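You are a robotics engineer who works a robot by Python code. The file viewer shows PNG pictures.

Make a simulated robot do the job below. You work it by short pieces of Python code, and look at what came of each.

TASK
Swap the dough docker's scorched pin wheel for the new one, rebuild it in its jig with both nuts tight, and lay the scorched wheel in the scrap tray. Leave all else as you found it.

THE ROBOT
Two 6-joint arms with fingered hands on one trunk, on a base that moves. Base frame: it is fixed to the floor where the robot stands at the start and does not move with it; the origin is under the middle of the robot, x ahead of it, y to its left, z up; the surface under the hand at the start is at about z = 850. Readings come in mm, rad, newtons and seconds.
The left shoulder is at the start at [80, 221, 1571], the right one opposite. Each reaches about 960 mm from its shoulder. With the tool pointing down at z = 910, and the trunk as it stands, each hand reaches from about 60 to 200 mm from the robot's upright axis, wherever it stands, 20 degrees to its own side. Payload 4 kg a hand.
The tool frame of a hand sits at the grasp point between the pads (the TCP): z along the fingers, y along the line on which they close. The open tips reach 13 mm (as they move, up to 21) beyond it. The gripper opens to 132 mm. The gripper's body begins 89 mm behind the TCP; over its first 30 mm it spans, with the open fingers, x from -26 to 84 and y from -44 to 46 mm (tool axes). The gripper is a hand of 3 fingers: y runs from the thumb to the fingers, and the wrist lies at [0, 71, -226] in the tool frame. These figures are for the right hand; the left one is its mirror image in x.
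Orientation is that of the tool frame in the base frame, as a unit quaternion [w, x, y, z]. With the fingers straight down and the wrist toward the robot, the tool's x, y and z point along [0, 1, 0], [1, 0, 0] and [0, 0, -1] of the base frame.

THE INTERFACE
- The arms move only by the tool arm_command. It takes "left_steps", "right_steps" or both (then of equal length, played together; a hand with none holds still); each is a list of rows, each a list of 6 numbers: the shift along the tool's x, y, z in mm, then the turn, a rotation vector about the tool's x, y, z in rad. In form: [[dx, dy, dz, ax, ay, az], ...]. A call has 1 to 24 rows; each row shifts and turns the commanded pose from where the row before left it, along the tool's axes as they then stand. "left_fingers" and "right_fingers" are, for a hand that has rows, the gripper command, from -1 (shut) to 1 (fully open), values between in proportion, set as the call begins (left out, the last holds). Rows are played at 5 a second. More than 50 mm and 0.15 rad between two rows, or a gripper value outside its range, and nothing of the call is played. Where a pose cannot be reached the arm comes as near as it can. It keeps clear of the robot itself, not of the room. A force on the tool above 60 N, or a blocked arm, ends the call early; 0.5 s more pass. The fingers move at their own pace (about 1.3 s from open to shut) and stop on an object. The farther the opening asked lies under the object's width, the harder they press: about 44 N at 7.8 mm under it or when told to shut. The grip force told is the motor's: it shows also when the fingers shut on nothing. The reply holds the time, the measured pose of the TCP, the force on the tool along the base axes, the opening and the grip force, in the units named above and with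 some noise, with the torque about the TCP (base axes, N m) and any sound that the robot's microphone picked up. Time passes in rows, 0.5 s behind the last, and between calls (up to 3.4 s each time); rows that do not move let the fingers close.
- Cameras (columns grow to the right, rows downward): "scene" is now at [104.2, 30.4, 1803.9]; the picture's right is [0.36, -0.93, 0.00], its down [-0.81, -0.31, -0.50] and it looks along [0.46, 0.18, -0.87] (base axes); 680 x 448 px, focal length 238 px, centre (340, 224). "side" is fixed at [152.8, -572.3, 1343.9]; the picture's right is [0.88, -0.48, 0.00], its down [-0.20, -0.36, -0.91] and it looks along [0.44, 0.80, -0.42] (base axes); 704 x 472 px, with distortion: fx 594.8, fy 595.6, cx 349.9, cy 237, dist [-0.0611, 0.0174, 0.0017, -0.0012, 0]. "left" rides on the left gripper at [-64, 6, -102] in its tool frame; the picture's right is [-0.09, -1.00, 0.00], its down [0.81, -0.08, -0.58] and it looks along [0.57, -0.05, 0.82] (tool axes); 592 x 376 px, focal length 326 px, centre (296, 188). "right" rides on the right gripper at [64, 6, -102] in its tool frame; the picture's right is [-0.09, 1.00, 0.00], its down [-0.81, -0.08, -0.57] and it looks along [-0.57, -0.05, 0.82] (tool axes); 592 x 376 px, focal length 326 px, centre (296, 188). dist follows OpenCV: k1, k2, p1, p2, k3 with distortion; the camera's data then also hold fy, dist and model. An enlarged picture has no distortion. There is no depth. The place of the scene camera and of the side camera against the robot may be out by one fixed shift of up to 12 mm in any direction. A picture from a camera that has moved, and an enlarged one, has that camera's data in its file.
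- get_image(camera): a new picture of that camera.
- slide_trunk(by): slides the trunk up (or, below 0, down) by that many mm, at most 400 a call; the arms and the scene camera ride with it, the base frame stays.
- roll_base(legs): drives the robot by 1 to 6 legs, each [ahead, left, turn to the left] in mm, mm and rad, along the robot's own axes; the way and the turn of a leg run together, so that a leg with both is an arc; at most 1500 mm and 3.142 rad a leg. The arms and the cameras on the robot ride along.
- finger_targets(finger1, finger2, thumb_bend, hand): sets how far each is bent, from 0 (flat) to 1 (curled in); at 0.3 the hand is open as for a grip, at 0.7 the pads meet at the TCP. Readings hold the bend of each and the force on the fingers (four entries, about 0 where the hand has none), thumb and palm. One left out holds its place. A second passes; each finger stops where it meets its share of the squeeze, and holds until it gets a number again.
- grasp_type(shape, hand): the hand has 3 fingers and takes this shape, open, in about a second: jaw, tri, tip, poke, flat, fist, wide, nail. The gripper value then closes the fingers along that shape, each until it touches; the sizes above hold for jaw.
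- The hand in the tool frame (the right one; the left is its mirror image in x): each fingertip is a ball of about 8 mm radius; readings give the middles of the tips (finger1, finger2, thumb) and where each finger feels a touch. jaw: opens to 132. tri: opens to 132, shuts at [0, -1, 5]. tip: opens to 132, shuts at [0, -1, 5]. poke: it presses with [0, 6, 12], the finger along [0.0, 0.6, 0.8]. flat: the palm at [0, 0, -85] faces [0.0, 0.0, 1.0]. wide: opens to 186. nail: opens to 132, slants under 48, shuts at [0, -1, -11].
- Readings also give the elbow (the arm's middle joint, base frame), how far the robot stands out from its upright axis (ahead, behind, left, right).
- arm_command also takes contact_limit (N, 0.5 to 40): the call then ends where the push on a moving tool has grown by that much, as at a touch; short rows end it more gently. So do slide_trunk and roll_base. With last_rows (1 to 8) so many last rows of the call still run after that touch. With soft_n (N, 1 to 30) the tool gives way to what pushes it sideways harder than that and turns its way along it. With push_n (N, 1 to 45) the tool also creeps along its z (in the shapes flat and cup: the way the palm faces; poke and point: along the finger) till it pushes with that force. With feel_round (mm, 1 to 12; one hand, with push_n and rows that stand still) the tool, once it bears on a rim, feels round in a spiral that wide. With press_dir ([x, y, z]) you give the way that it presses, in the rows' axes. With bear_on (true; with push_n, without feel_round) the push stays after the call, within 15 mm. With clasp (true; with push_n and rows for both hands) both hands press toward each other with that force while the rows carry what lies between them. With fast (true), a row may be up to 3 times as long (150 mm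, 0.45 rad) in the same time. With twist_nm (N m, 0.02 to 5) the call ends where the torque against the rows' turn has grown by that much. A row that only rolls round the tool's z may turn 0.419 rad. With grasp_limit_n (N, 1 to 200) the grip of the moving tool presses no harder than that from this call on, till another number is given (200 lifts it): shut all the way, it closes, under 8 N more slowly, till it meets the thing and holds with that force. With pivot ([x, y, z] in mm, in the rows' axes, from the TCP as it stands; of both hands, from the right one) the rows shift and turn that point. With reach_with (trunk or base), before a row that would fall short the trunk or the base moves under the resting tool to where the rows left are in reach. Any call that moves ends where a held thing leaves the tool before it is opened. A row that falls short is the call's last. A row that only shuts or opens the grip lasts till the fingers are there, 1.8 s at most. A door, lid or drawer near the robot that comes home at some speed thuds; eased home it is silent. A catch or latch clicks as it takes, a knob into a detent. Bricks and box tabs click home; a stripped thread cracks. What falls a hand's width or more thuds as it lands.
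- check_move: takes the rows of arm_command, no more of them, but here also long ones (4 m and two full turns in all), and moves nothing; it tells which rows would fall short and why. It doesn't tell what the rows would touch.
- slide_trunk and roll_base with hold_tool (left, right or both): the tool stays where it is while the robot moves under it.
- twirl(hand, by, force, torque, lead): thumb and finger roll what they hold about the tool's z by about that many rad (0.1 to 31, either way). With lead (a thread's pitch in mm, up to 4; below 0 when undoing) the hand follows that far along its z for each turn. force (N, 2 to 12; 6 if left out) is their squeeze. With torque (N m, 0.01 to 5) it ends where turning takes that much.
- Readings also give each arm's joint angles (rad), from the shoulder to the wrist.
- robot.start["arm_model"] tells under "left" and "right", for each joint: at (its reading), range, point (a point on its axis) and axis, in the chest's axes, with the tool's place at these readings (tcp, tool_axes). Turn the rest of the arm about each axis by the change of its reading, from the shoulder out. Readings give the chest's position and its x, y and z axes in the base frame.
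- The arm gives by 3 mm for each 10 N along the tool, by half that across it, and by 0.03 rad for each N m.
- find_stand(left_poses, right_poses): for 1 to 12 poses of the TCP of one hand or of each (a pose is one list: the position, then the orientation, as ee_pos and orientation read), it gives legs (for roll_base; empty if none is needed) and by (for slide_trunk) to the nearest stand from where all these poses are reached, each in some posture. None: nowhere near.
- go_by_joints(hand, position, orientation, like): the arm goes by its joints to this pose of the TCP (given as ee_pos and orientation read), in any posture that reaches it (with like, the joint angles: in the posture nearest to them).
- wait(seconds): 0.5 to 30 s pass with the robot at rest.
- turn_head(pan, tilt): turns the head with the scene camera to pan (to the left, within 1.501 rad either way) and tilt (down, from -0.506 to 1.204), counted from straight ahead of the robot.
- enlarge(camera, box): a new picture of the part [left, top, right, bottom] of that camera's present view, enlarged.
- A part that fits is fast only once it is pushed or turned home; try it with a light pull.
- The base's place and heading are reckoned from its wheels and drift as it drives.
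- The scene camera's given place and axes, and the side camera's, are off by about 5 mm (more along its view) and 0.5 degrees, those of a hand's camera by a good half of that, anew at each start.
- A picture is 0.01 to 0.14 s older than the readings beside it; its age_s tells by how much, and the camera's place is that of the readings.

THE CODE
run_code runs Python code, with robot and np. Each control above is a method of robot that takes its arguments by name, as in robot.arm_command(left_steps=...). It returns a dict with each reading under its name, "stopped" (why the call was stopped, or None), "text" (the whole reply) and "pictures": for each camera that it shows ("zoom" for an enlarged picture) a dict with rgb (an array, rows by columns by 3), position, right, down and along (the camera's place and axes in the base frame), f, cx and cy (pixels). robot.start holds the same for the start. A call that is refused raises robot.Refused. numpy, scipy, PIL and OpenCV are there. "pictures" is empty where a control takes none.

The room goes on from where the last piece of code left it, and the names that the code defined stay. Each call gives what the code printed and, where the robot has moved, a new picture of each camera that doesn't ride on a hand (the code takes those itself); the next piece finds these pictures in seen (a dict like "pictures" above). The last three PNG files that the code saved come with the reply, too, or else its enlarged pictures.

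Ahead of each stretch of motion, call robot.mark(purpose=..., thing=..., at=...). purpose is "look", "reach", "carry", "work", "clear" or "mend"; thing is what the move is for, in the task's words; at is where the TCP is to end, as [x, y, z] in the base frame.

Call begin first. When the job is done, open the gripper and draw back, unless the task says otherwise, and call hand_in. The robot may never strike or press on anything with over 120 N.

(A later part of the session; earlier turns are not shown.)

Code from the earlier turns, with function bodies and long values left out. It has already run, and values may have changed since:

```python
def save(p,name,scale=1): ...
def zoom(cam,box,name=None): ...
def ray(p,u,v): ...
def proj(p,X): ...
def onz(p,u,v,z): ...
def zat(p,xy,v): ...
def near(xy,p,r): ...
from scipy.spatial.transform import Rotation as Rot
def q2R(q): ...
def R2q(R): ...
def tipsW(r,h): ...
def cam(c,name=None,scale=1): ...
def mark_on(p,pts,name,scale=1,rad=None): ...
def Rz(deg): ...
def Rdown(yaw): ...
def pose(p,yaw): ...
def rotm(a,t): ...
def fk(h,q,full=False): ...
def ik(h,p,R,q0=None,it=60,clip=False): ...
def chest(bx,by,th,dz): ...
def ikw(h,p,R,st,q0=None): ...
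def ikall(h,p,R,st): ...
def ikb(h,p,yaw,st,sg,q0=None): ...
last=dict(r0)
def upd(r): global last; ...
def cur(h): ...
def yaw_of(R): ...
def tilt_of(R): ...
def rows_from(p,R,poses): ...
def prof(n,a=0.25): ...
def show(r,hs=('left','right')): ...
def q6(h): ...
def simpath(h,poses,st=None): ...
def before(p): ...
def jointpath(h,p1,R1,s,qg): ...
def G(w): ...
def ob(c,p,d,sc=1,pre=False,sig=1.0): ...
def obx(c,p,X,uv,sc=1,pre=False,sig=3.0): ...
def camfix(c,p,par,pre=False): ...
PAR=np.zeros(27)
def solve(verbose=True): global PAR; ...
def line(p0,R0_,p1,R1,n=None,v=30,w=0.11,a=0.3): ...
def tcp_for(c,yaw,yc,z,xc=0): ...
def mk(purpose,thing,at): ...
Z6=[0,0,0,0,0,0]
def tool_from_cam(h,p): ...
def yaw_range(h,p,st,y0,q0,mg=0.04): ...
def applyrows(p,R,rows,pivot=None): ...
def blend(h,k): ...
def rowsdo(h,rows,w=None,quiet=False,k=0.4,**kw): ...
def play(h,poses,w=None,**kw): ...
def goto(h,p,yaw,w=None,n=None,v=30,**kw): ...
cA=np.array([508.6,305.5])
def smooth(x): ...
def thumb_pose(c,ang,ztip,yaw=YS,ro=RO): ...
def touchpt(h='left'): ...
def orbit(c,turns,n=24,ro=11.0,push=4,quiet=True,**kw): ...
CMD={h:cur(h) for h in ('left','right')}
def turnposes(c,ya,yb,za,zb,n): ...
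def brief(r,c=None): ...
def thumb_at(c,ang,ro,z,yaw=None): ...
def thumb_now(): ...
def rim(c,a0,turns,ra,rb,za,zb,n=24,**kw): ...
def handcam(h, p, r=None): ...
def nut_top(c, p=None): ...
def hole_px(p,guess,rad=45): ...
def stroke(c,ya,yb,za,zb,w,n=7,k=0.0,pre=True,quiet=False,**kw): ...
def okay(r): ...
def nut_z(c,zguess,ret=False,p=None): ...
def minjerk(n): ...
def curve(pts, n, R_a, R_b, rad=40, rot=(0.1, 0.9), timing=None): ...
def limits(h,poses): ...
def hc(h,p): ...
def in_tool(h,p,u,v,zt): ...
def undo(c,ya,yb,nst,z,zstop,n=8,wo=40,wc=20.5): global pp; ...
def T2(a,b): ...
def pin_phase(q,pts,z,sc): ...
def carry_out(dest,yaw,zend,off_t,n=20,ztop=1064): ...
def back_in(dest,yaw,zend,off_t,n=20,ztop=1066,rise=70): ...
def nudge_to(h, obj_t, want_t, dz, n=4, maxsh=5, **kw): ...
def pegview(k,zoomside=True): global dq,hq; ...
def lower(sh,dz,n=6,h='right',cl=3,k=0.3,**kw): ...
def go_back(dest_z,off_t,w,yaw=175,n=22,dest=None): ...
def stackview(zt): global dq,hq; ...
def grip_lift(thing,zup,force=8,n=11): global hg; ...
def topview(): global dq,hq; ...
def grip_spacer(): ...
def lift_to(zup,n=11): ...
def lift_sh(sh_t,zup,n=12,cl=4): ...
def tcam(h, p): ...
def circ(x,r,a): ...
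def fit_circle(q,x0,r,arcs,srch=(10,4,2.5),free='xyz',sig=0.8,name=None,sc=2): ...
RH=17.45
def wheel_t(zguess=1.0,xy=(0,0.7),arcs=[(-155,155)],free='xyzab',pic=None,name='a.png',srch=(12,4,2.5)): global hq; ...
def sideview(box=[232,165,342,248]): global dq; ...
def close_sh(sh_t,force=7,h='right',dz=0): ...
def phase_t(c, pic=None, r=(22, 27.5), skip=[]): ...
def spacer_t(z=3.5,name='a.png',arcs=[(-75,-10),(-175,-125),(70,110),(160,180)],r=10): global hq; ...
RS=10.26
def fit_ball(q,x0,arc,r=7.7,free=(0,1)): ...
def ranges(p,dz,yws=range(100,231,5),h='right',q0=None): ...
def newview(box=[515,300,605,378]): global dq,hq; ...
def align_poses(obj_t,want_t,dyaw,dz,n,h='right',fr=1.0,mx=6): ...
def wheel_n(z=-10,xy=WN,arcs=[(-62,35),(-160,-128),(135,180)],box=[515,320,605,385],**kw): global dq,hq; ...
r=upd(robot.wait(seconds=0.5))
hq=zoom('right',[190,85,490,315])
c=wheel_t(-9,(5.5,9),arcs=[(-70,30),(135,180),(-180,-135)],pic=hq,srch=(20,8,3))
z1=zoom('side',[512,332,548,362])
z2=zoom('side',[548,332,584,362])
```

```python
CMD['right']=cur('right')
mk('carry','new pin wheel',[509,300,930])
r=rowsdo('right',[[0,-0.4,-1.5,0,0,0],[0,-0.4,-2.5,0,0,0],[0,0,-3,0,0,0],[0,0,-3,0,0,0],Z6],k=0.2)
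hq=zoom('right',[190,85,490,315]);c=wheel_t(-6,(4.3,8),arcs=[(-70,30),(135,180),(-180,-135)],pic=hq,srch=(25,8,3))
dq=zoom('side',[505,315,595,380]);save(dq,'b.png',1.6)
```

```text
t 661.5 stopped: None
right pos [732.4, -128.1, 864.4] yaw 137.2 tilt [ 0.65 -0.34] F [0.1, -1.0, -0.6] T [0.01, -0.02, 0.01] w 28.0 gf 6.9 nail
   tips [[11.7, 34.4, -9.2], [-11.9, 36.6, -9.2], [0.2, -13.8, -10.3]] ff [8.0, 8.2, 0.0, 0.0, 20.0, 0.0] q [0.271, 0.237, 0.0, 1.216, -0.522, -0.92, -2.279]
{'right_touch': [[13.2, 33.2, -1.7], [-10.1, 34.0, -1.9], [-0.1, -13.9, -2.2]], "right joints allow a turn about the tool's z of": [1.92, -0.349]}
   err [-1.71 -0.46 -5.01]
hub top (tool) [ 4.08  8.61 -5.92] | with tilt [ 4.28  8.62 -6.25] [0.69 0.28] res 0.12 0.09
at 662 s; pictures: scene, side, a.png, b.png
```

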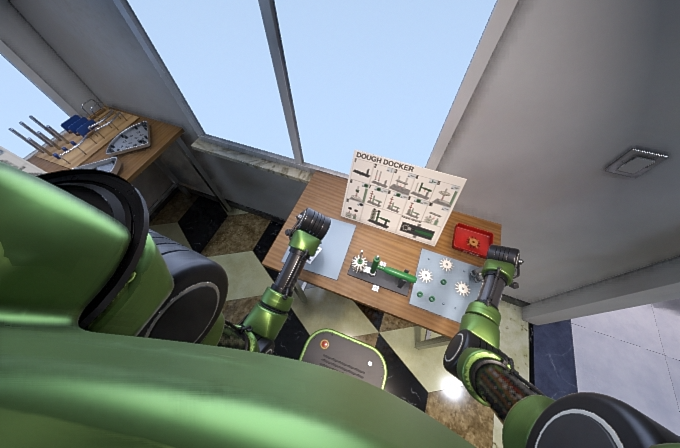

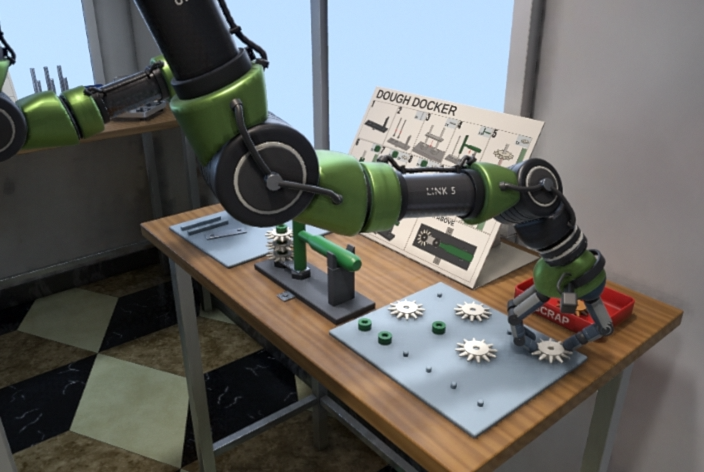

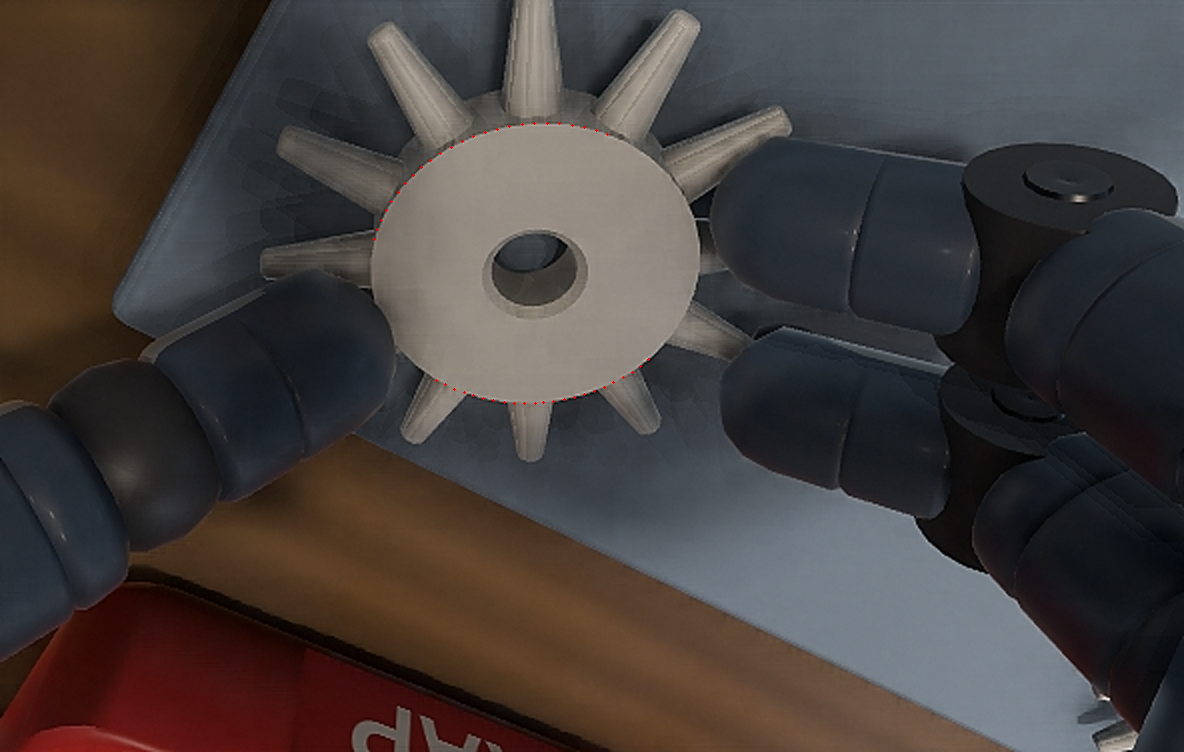

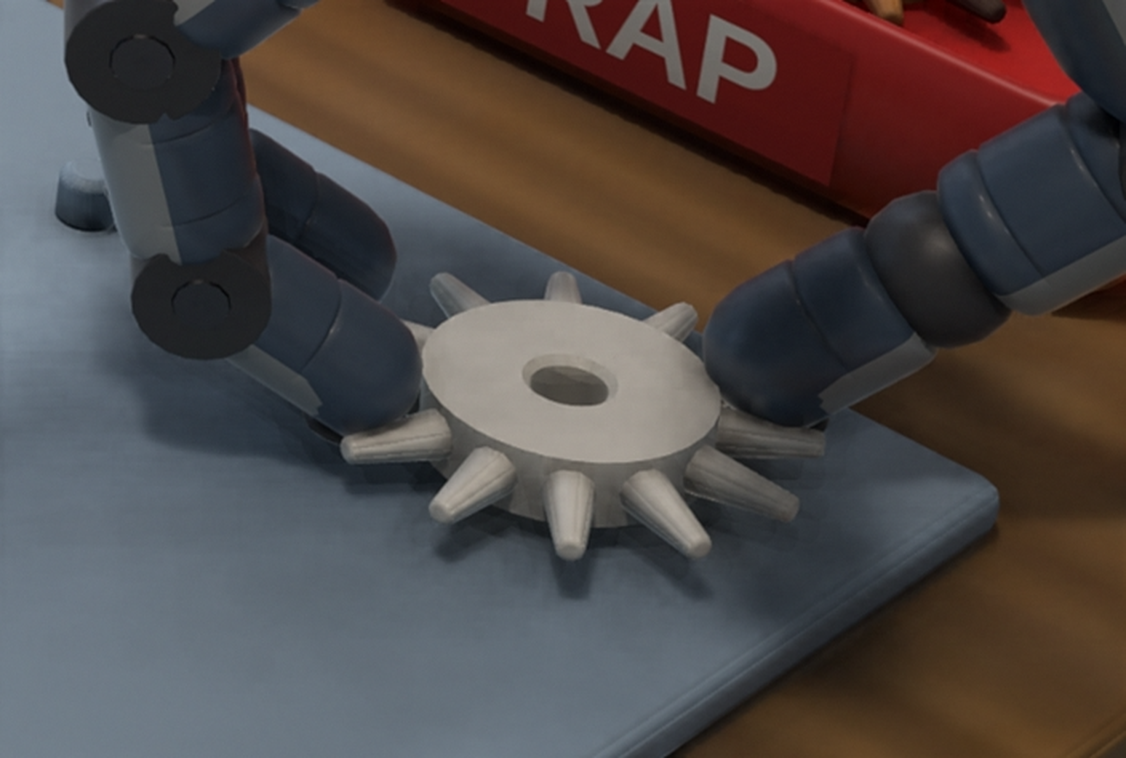

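```python
CMD['right']=(cur('right')[0]+[0.5,0.2,0.5],cur('right')[1])
mk('carry','new pin wheel',tcp_for(cA,175,9.0,943,xc=5.0))
poses=back_in(cA,175,1035,(5.0,9.0),n=23,rise=60);poses+=[poses[-1]]
lim=limits('right',poses);print(lim);assert lim[0]<50 and lim[2]>0.05
r=play('right',poses,k=0.3)
RB3=[170,50,490,300]
hq=zoom('right',RB3);c=wheel_t(-6,(4.3,8.6),arcs=[(-70,30),(135,180),(-180,-135)],pic=hq,srch=(25,8,3))
dq=zoom('side',[245,150,325,215]);save(dq,'b.png',1.6)
```

```text
(np.float64(43.5), np.float64(0.069), np.float64(0.35), np.float64(0.0001))
t 667.5 stopped: None
right pos [514.0, 311.2, 1034.5] yaw 175.2 tilt [ 0.32 -0.18] F [-0.4, 0.3, -0.3] T [-0.01, -0.01, -0.01] w 28.4 gf 7.4 nail
   tips [[11.7, 35.6, -7.5], [-11.9, 36.4, -8.2], [0.2, -13.8, -10.3]] ff [8.4, 8.5, 0.1, 0.1, 25.6, 0.1] q [-0.827, 0.136, 0.0, 1.843, -0.613, -1.6, -2.192]
{'right_touch': [[14.3, 32.7, -0.8], [-9.6, 33.7, -1.0], [-1.7, -13.5, -2.7]], "right joints allow a turn about the tool's z of": [0.698, -0.698]}
   err [-4.   1.5 -0.5]
hub top (tool) [  7.48   9.07 -13.75] | with tilt [  5.76   9.11 -10.93] [-2.25 -3.58] res 0.24 0.08
at 668 s; pictures: scene, side, a.png, b.png
```

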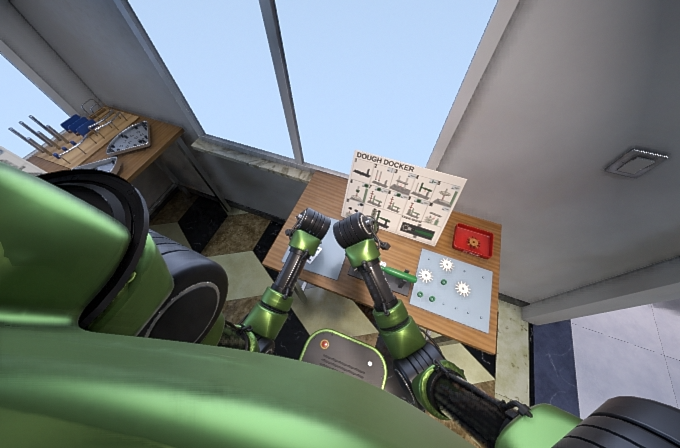

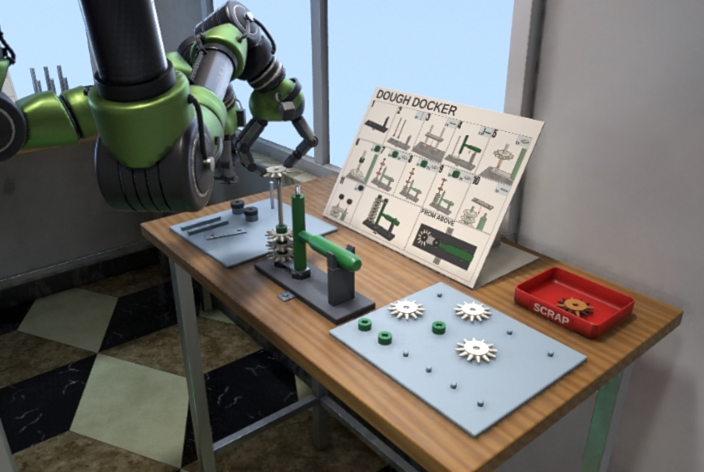

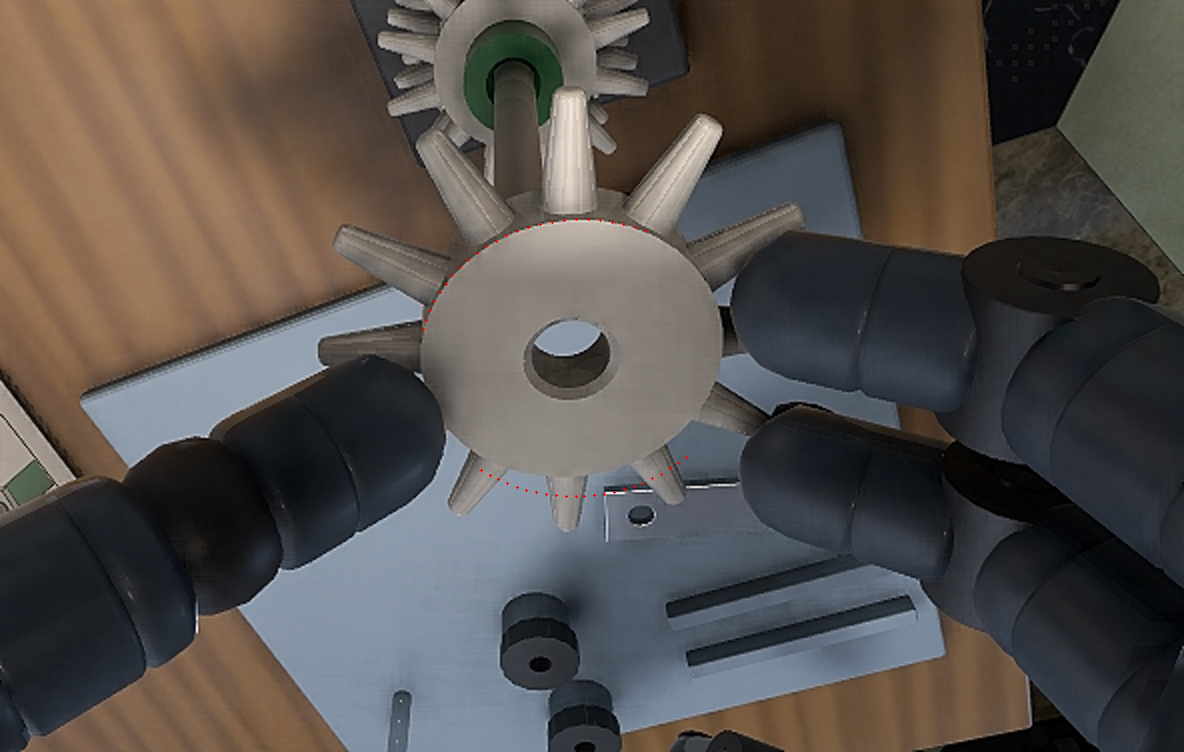

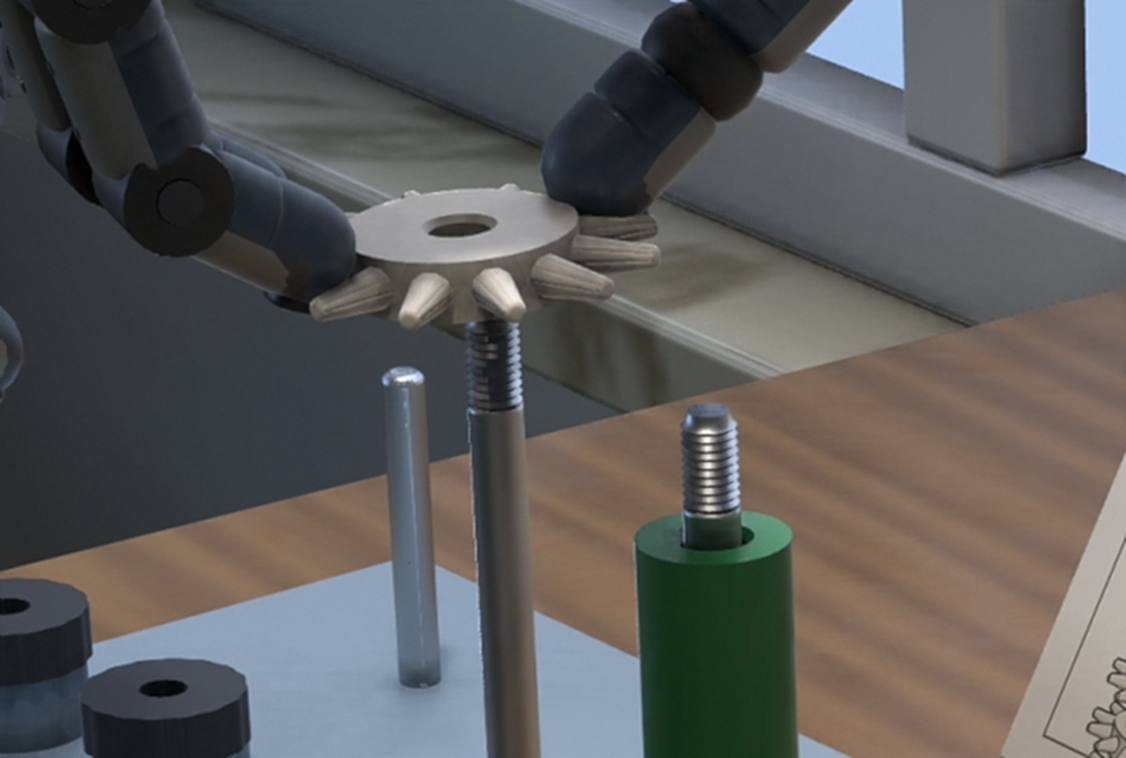

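```python
def fit_wheel(q,x0,arcs,name='a.png'):
    best=None
    for dz in (0,1.5,-1.5):
        x=np.array(x0,float);x[2]+=dz
        x,e=fit_circle(q,x,RH,arcs,free='xy',srch=(10,5));x,e=fit_circle(q,x,RH,arcs,free='xyzab',srch=(4,2.5,2))
        if best is None or e<best[1]: best=(x,e)
    x,e=fit_circle(q,best[0],RH,arcs,free='xyzab',srch=(2,),name=name)
    print('hub top',x[:3],'tilt',np.degrees(x[3:]),'res %.2f'%e);return x
def stack_t(q,ztop,spacer_on_top=True,xy=None):
    # the top of the stack in the tool frame
    p,R_=cur('right');g=R_.T@(np.r_[cA+[0.5,0.8],ztop]-p)
    if xy is not None: g[:2]=xy
    r_=RS if spacer_on_top else RH
    x,e=fit_circle(q,g,r_,[(-115,115)],free='xy',srch=(12,6,3,2));print('stack top',x[:3],'res %.2f'%e);return x[:3]
q=tcam('right',hq)
xw=fit_wheel(q,[4,9,-5.5,0.04,0],[(-80,35),(115,180),(-180,-135)])
print('bore',in_tool('right',hq,571/2,359/2,xw[2]))
st=stack_t(q,935.5)
qs=camfix('side',dq,PAR)
print('side: tip at',proj(qs,np.r_[cA,1025.3])*1.6,'wheel top',onz(qs,462/1.6,225/1.6,1040.3), 'thread start',onz(qs,496/1.6,411/1.6,1011))
```

```text
hub top [ 4.16  8.84 -6.24] tilt [1.66 0.26] res 0.07
bore [ 4.28  8.77 -6.24]
stack top [ 6.71  4.28 98.99] res 0.29
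side: tip at [488.2 310.5] wheel top [ 503.35  300.73 1040.3 ] thread start [ 507.69  302.42 1011.  ]
at 668 s; pictures: a.png
```

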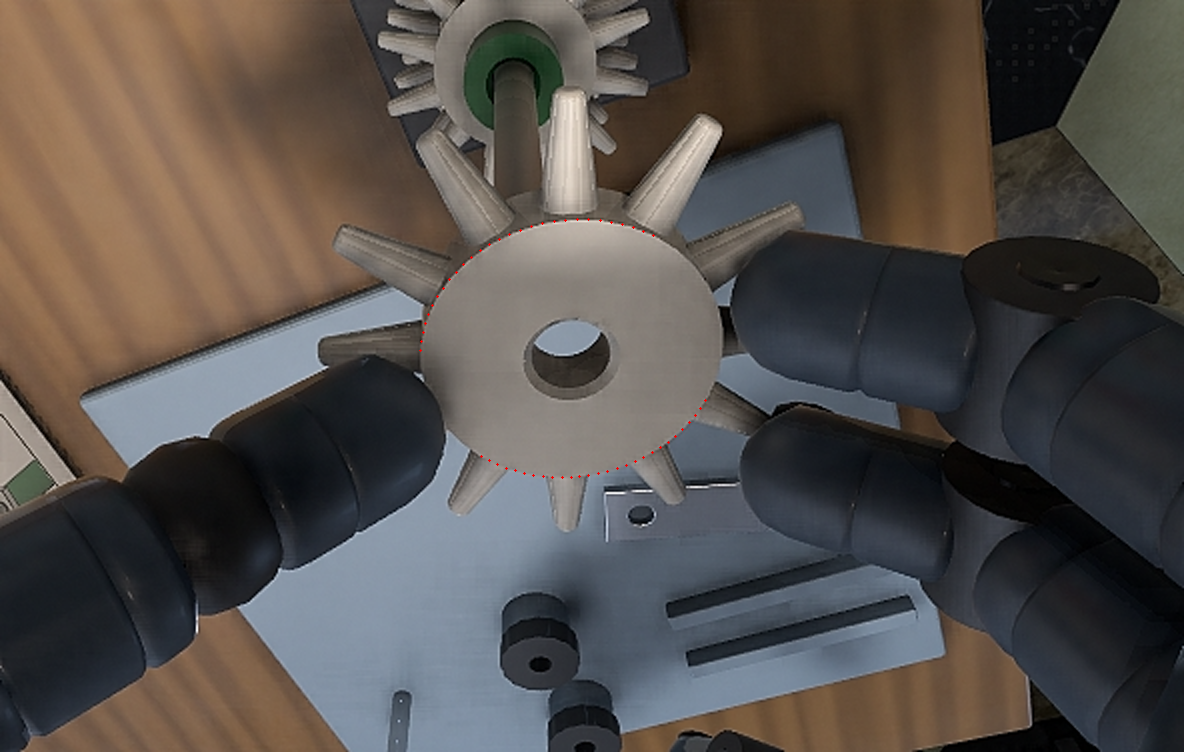

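```python
def on_x(q,u,v,x):
    o,d=ray(q,u,v);return o+d*(x-o[0])/d[0]
print(on_x(q,517.5/2,150/2,6),on_x(q,519/2,185/2,6))
def level_poses(xw,sh_t,dz,n,fr=0.6,h='right'):
    # turn about the wheel's bore so that it lies level, shift by sh_t (tool) and go down by dz
    p0,R_=CMD[h];Rm=cur(h)[1];nrm=Rm@Rot.from_rotvec([xw[3],xw[4],0]).apply([0,0,1.])
    rv=np.cross(nrm,[0,0,-1.]);piv=np.array(xw[:3])+[0,0,6];O=p0+R_@piv;sh=R_@np.r_[sh_t[:2],0];sh[2]=0
    print('shift',sh,'lean',np.degrees(rv));assert np.linalg.norm(sh)<7 and np.linalg.norm(rv)<0.2
    out=[]
    for x in prof(n,0.35):
        f=min(1,x/fr);R1=Rot.from_rotvec(rv*f).as_matrix()@R_;out.append((O+sh*f+[0,0,dz*x]-R1@piv,R1))
    return out
r=play('right',level_poses(xw,(1.0,-4.0),-6.0,4),k=0.0,contact_limit=2.5)
def axleview(x0,arcs=[(-80,35),(115,180),(-180,-135)],box=[245,150,325,215],rb=None):
    global hq,dq,q
    hq=zoom('right',RB3 if rb is None else rb);q=tcam('right',hq);dq=zoom('side',box);save(dq,'b.png',1.6)
    return fit_wheel(q,x0,arcs)
xw=axleview(xw);st=stack_t(q,935.5)
```

```text
[ 6.    4.14 57.73] [ 6.    4.03 42.54]
shift [ 3.9  -1.34  0.  ] lean [0.57 1.95 0.  ]
t 671.2 stopped: None
right pos [518.6, 307.6, 1027.9] yaw 175.3 tilt [-1.7   0.15] F [-0.4, -0.3, -0.3] T [0.01, -0.01, 0.01] w 28.4 gf 6.9 nail
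   tips [[11.7, 35.6, -7.5], [-11.9, 36.4, -8.2], [0.2, -13.8, -10.3]] ff [8.5, 8.8, 0.0, 0.0, 25.9, 0.0] q [-0.798, 0.143, 0.0, 1.826, -0.572, -1.595, -2.206]
{'right_touch': [[13.3, 33.4, -1.1], [-9.9, 33.9, -1.4], [-0.7, -14.2, -2.1]], "right joints allow a turn about the tool's z of": [0.698, -0.698]}
   err [-2.09 -1.21 -0.67]
hub top [ 4.15  8.85 -6.23] tilt [1.64 0.25] res 0.06
stack top [-1.15  8.56 92.64] res 0.48
at 671 s; pictures: scene, side, b.png, a.png
```

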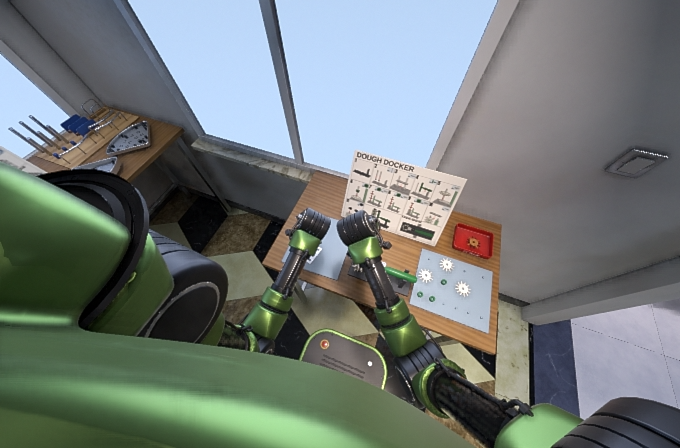

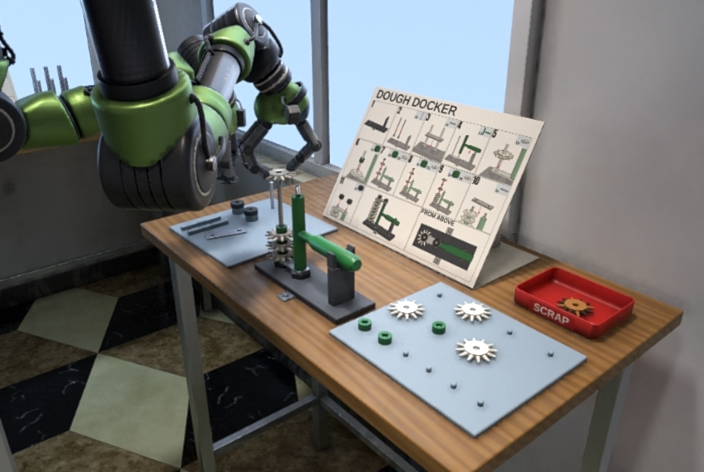

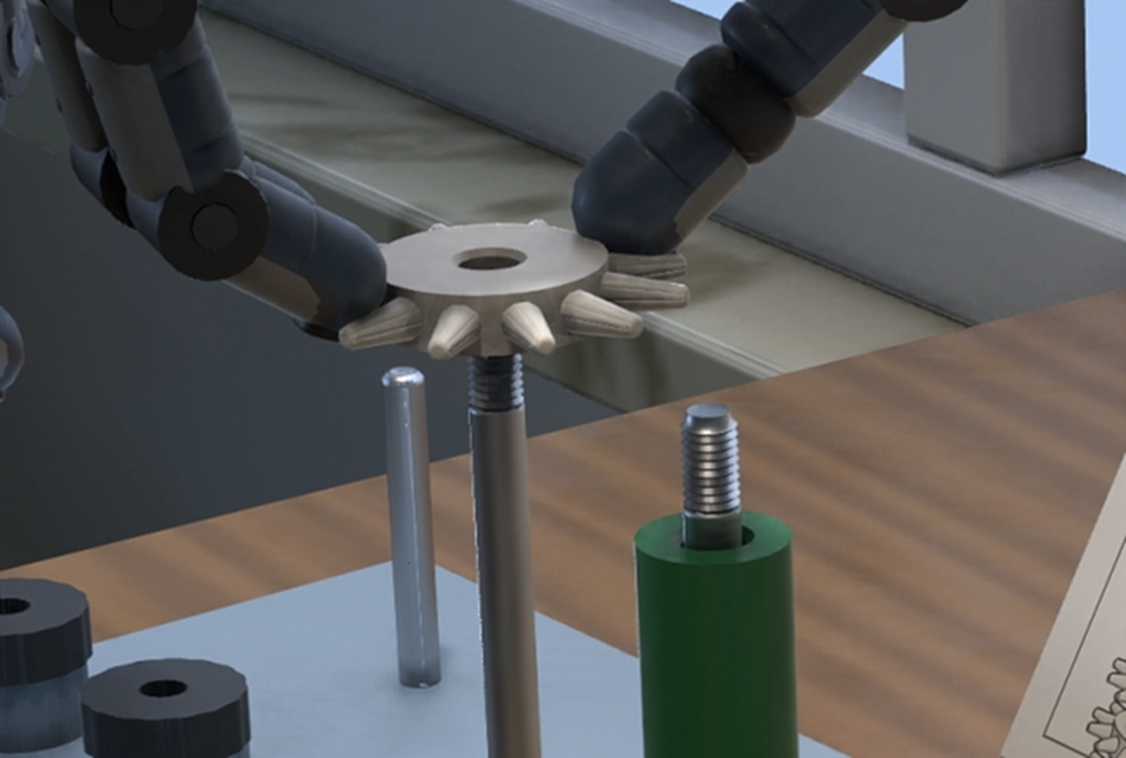

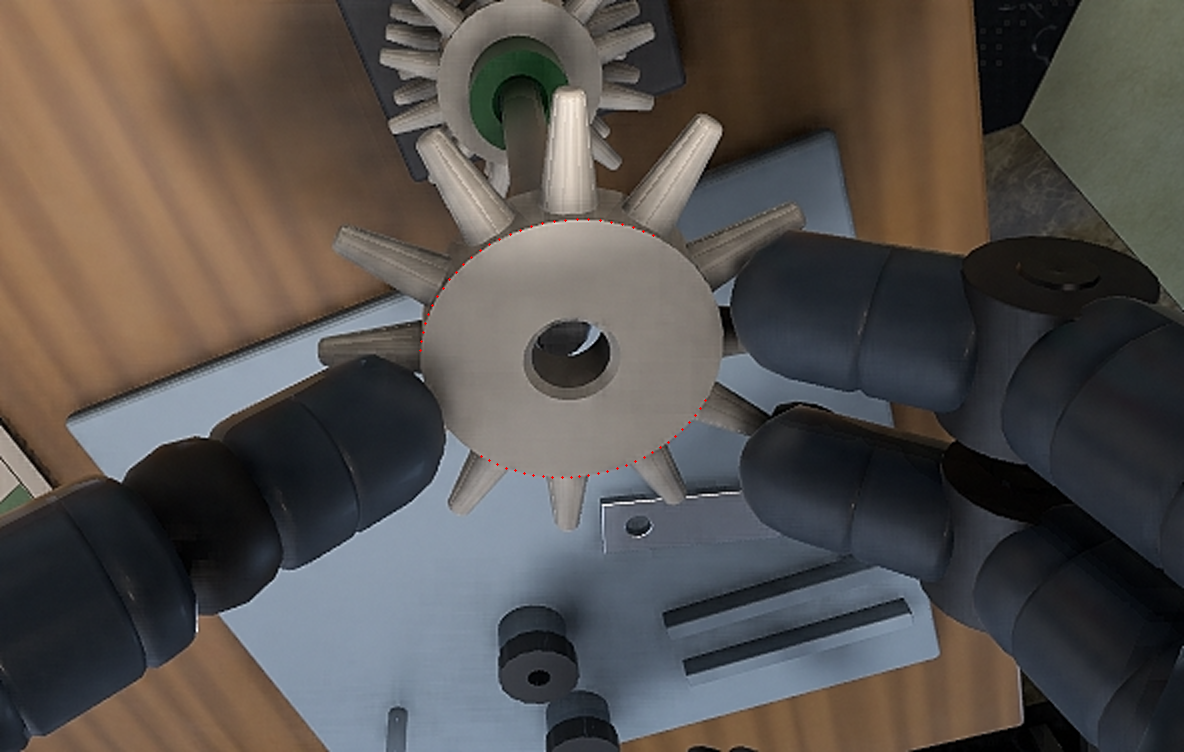

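```python
for zt in (1,2,3): print(zt,fit_circle(q,in_tool('right',hq,562/2,330/2,zt),2.85,[(100,260)],free='xy',srch=(3,2)))
print(in_tool('right',hq,519/2,100/2,92),'bore bottom',np.array(xw[:3])+Rot.from_rotvec([xw[3],xw[4],0]).apply([0,0,8.]))
p=zoom('right',[310,145,350,185]);save(p,'a.png',1.5)
```

```text
1 (array([3.14, 7.94, 1.  , 0.  , 0.  ]), 0.0678306280916447)
2 (array([2.5 , 7.96, 2.  , 0.  , 0.  ]), 0.08617928607291411)
3 (array([1.87, 7.99, 3.  , 0.  , 0.  ]), 0.11069262669907826)
[ 3.49  5.04 92.  ] bore bottom [4.19 8.62 1.76]
at 673 s; pictures: a.png
```

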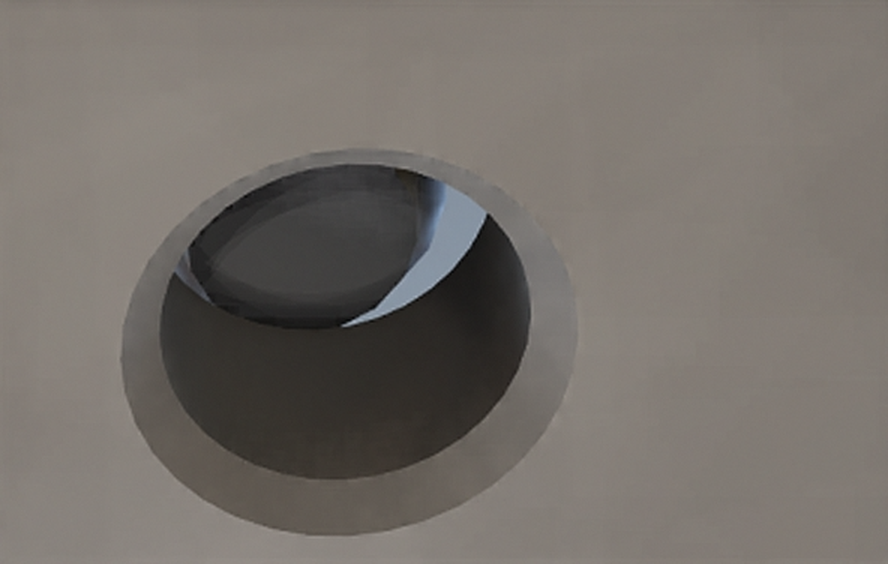

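```python
def slide(sh_t,dz,n,cl=3,k=0.0,lead=5):
    p0,R_=CMD['right'];sh=R_@np.r_[sh_t[:2],0];sh[2]=0;assert np.linalg.norm(sh)<4
    return play('right',[(p0+sh*min(1,abs(dz*x)/lead+0.5)+[0,0,dz*x],R_) for x in prof(n,0.35)],k=k,contact_limit=cl)
r=slide((-1.5,-0.6),-26,7,lead=2)
xw=axleview(xw,arcs=[(-80,35),(115,160),(-160,-135)])
```

```text
t 677.2 stopped: None
right pos [519.2, 310.9, 1000.3] yaw 175.2 tilt [-1.7   0.15] F [-0.6, 0.6, 0.5] T [0.04, 0.02, -0.01] w 28.4 gf 6.9 nail
   tips [[11.7, 35.6, -7.5], [-11.9, 36.4, -8.2], [0.2, -13.8, -10.3]] ff [9.0, 8.9, 0.1, 0.0, 26.8, 0.0] q [-0.801, 0.133, 0.0, 1.761, -0.574, -1.532, -2.162]
{'right_touch': [[12.9, 33.1, -0.3], [-9.5, 34.6, -1.4], [-1.7, -13.7, -2.3]], "right joints allow a turn about the tool's z of": [0.698, -0.698]}
   err [-2.21  0.65 -2.27]
hub top [ 4.1   8.83 -6.13] tilt [1.73 0.16] res 0.07
at 677 s; pictures: scene, side, b.png, a.png
```

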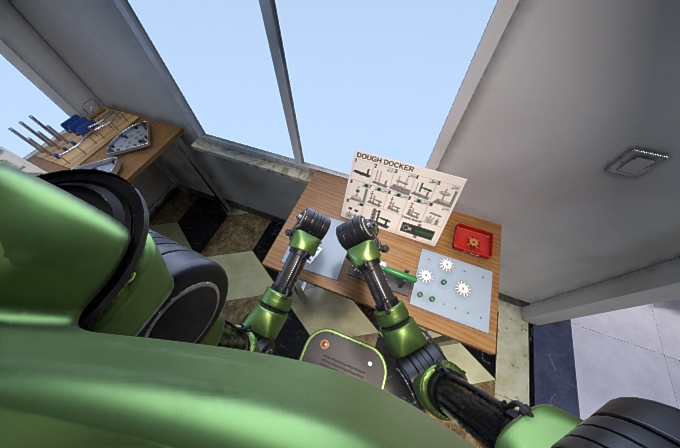

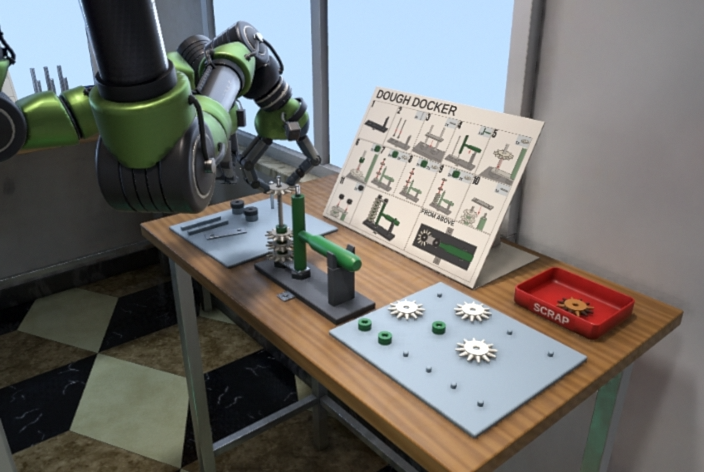

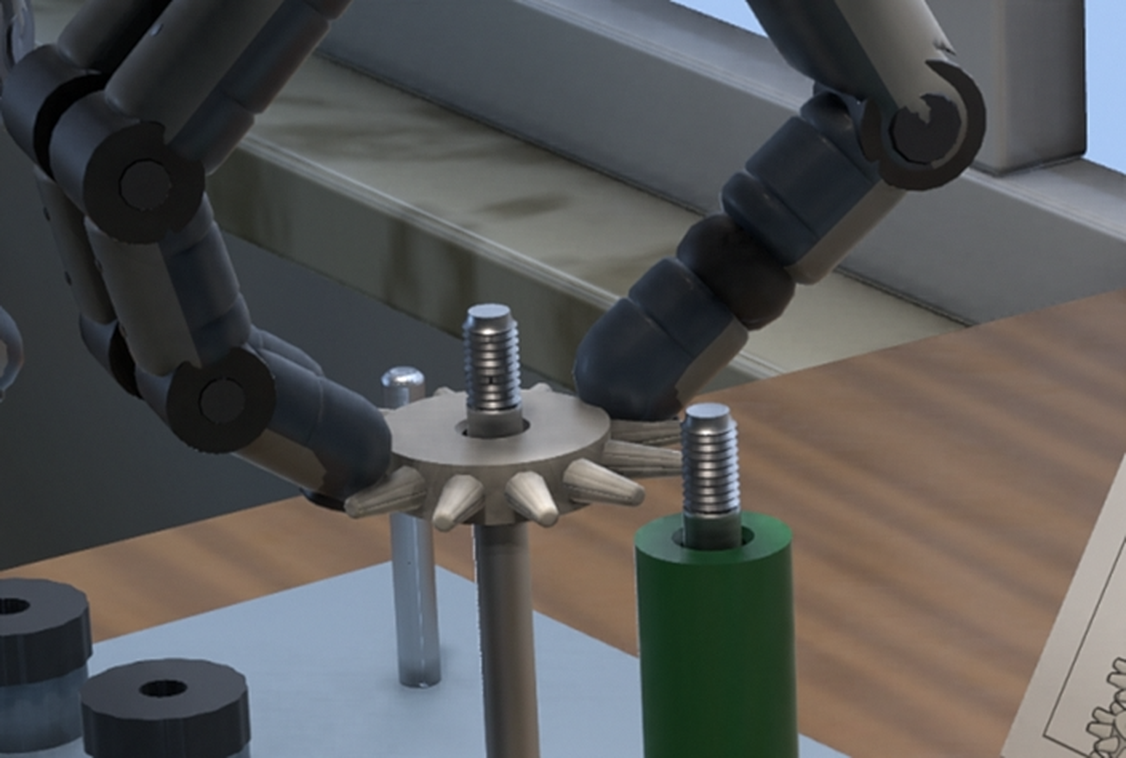

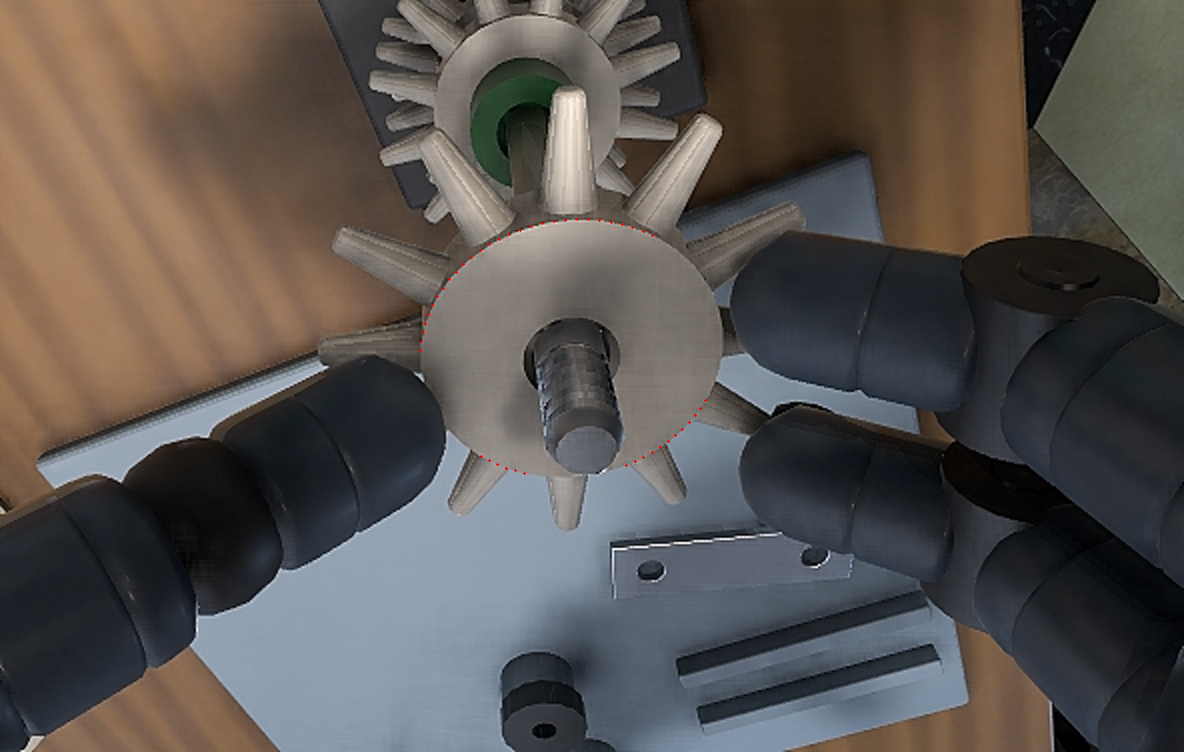

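```python
r=slide((0,0),-60.5,12,cl=2.5)
xw=axleview(xw,arcs=[(-80,35),(115,150),(-150,-135)],box=[232,150,342,255])
```

```text
t 682.8 stopped: None
right pos [518.6, 308.7, 939.9] yaw 175.2 tilt [-1.7   0.15] F [-0.6, 0.7, -0.2] T [0.02, -0.04, 0.04] w 28.4 gf 7.4 nail
   tips [[11.7, 35.6, -7.5], [-11.9, 36.4, -8.2], [0.2, -13.8, -10.3]] ff [9.8, 9.1, 0.0, 0.0, 28.5, 0.1] q [-0.798, 0.11, 0.0, 1.609, -0.585, -1.386, -2.068]
{'right_touch': [[12.1, 32.5, -0.7], [-9.8, 34.4, -0.7], [-0.8, -13.5, -3.4]], "right joints allow a turn about the tool's z of": [1.047, -0.698]}
   err [-2.81 -1.55 -2.17]
hub top [ 4.13  8.85 -6.19] tilt [1.87 0.21] res 0.09
at 683 s; pictures: scene, side, b.png, a.png
```

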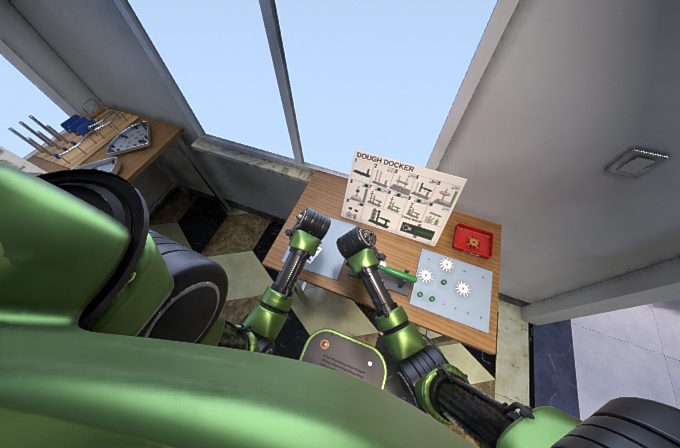

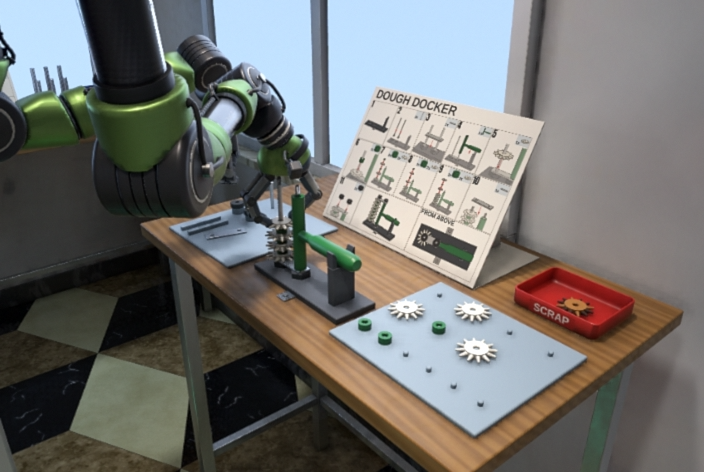

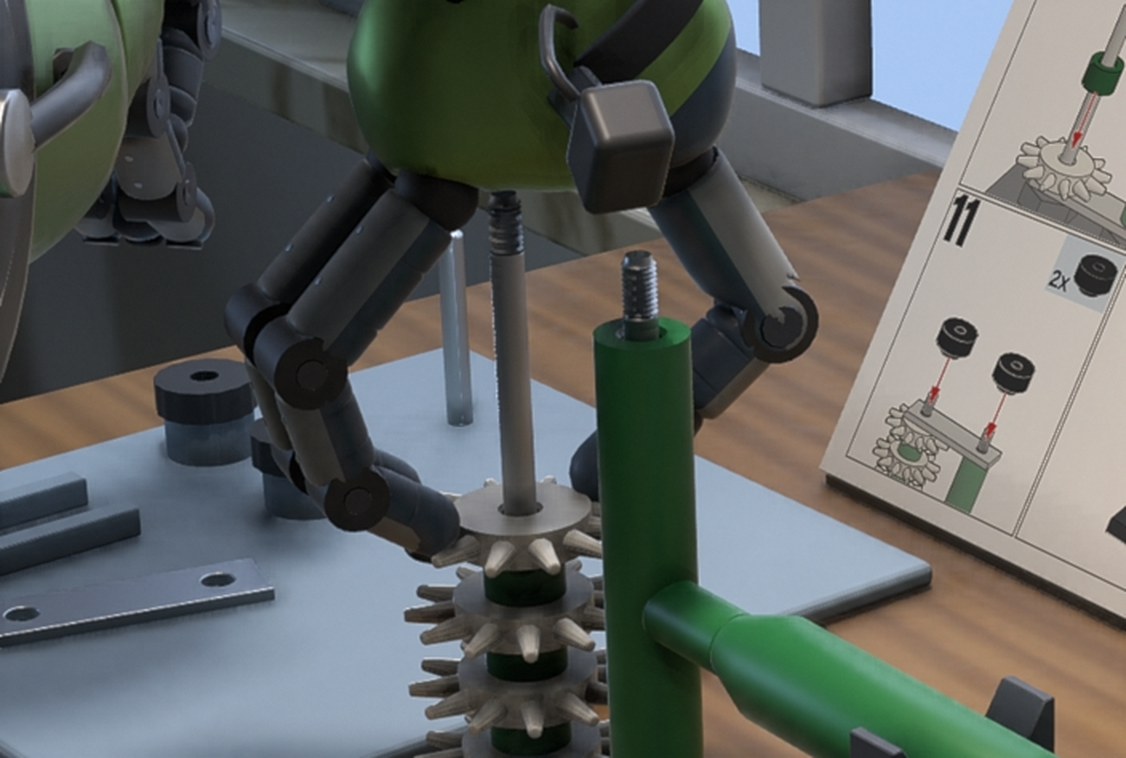

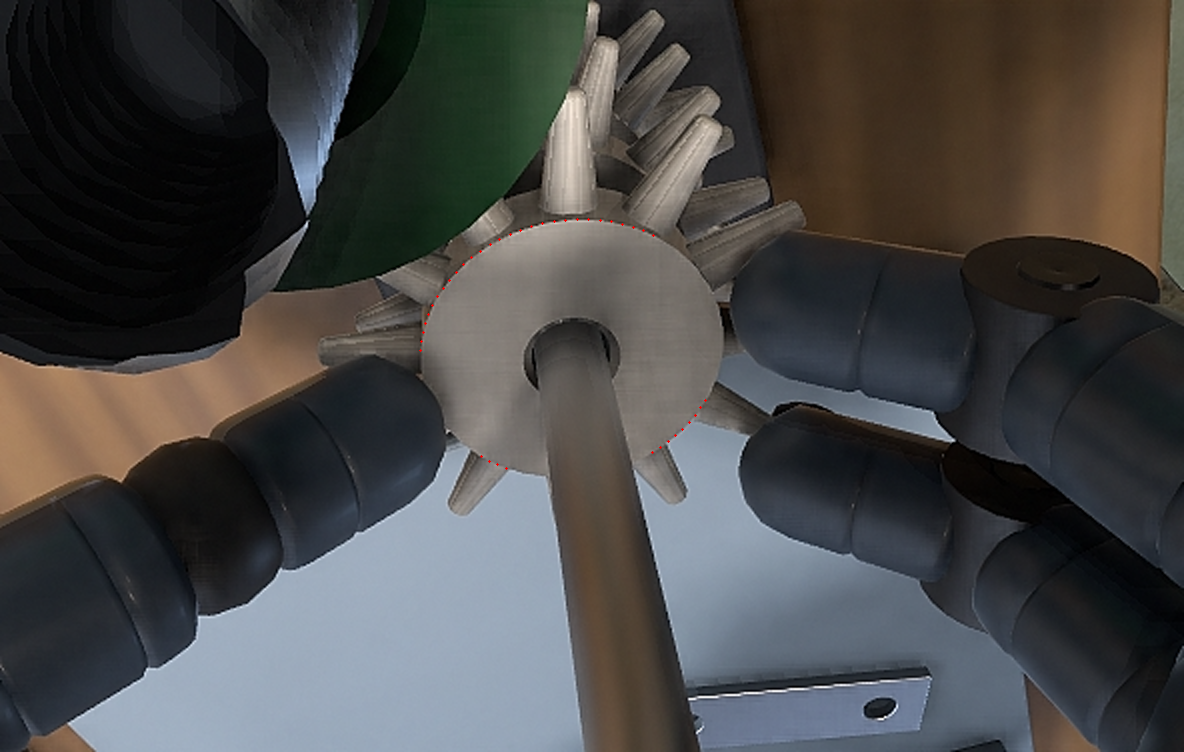

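```python
print(last['right_bend'])
r=rowsdo('right',[Z6]*4,w=13,grasp_limit_n=1,k=0.0)
xw=axleview(xw,arcs=[(-80,35),(115,150),(-150,-135)],box=[232,150,342,255])
```

```text
[0.56, 0.55, 0.55]
t 686.3 stopped: None
right pos [518.4, 308.7, 939.8] yaw 175.2 tilt [-1.7   0.15] F [-0.5, -0.9, 0.3] T [0.01, 0.02, -0.02] w 28.1 gf 1.6 nail
   tips [[11.7, 35.6, -7.5], [-11.9, 37.3, -9.0], [0.2, -13.8, -10.3]] ff [8.9, 6.7, 0.0, 0.0, 25.9, 0.1] q [-0.798, 0.11, 0.0, 1.609, -0.585, -1.386, -2.068]
{'left_mean force': [0.02, 0.2, -0.21], 'right_mean force': [0.05, 0.24, -0.22], 'right_touch': [[13.7, 33.7, -1.0], [-10.6, 35.6, -1.9], [-0.2, -13.5, -2.8]], "right joints allow a turn about the tool's z of": [1.047, -0.698]}
   err [-3.01 -1.55 -2.27]
hub top [ 4.11  9.16 -6.31] tilt [1.66 0.08] res 0.09
at 687 s; pictures: scene, side, b.png, a.png
```

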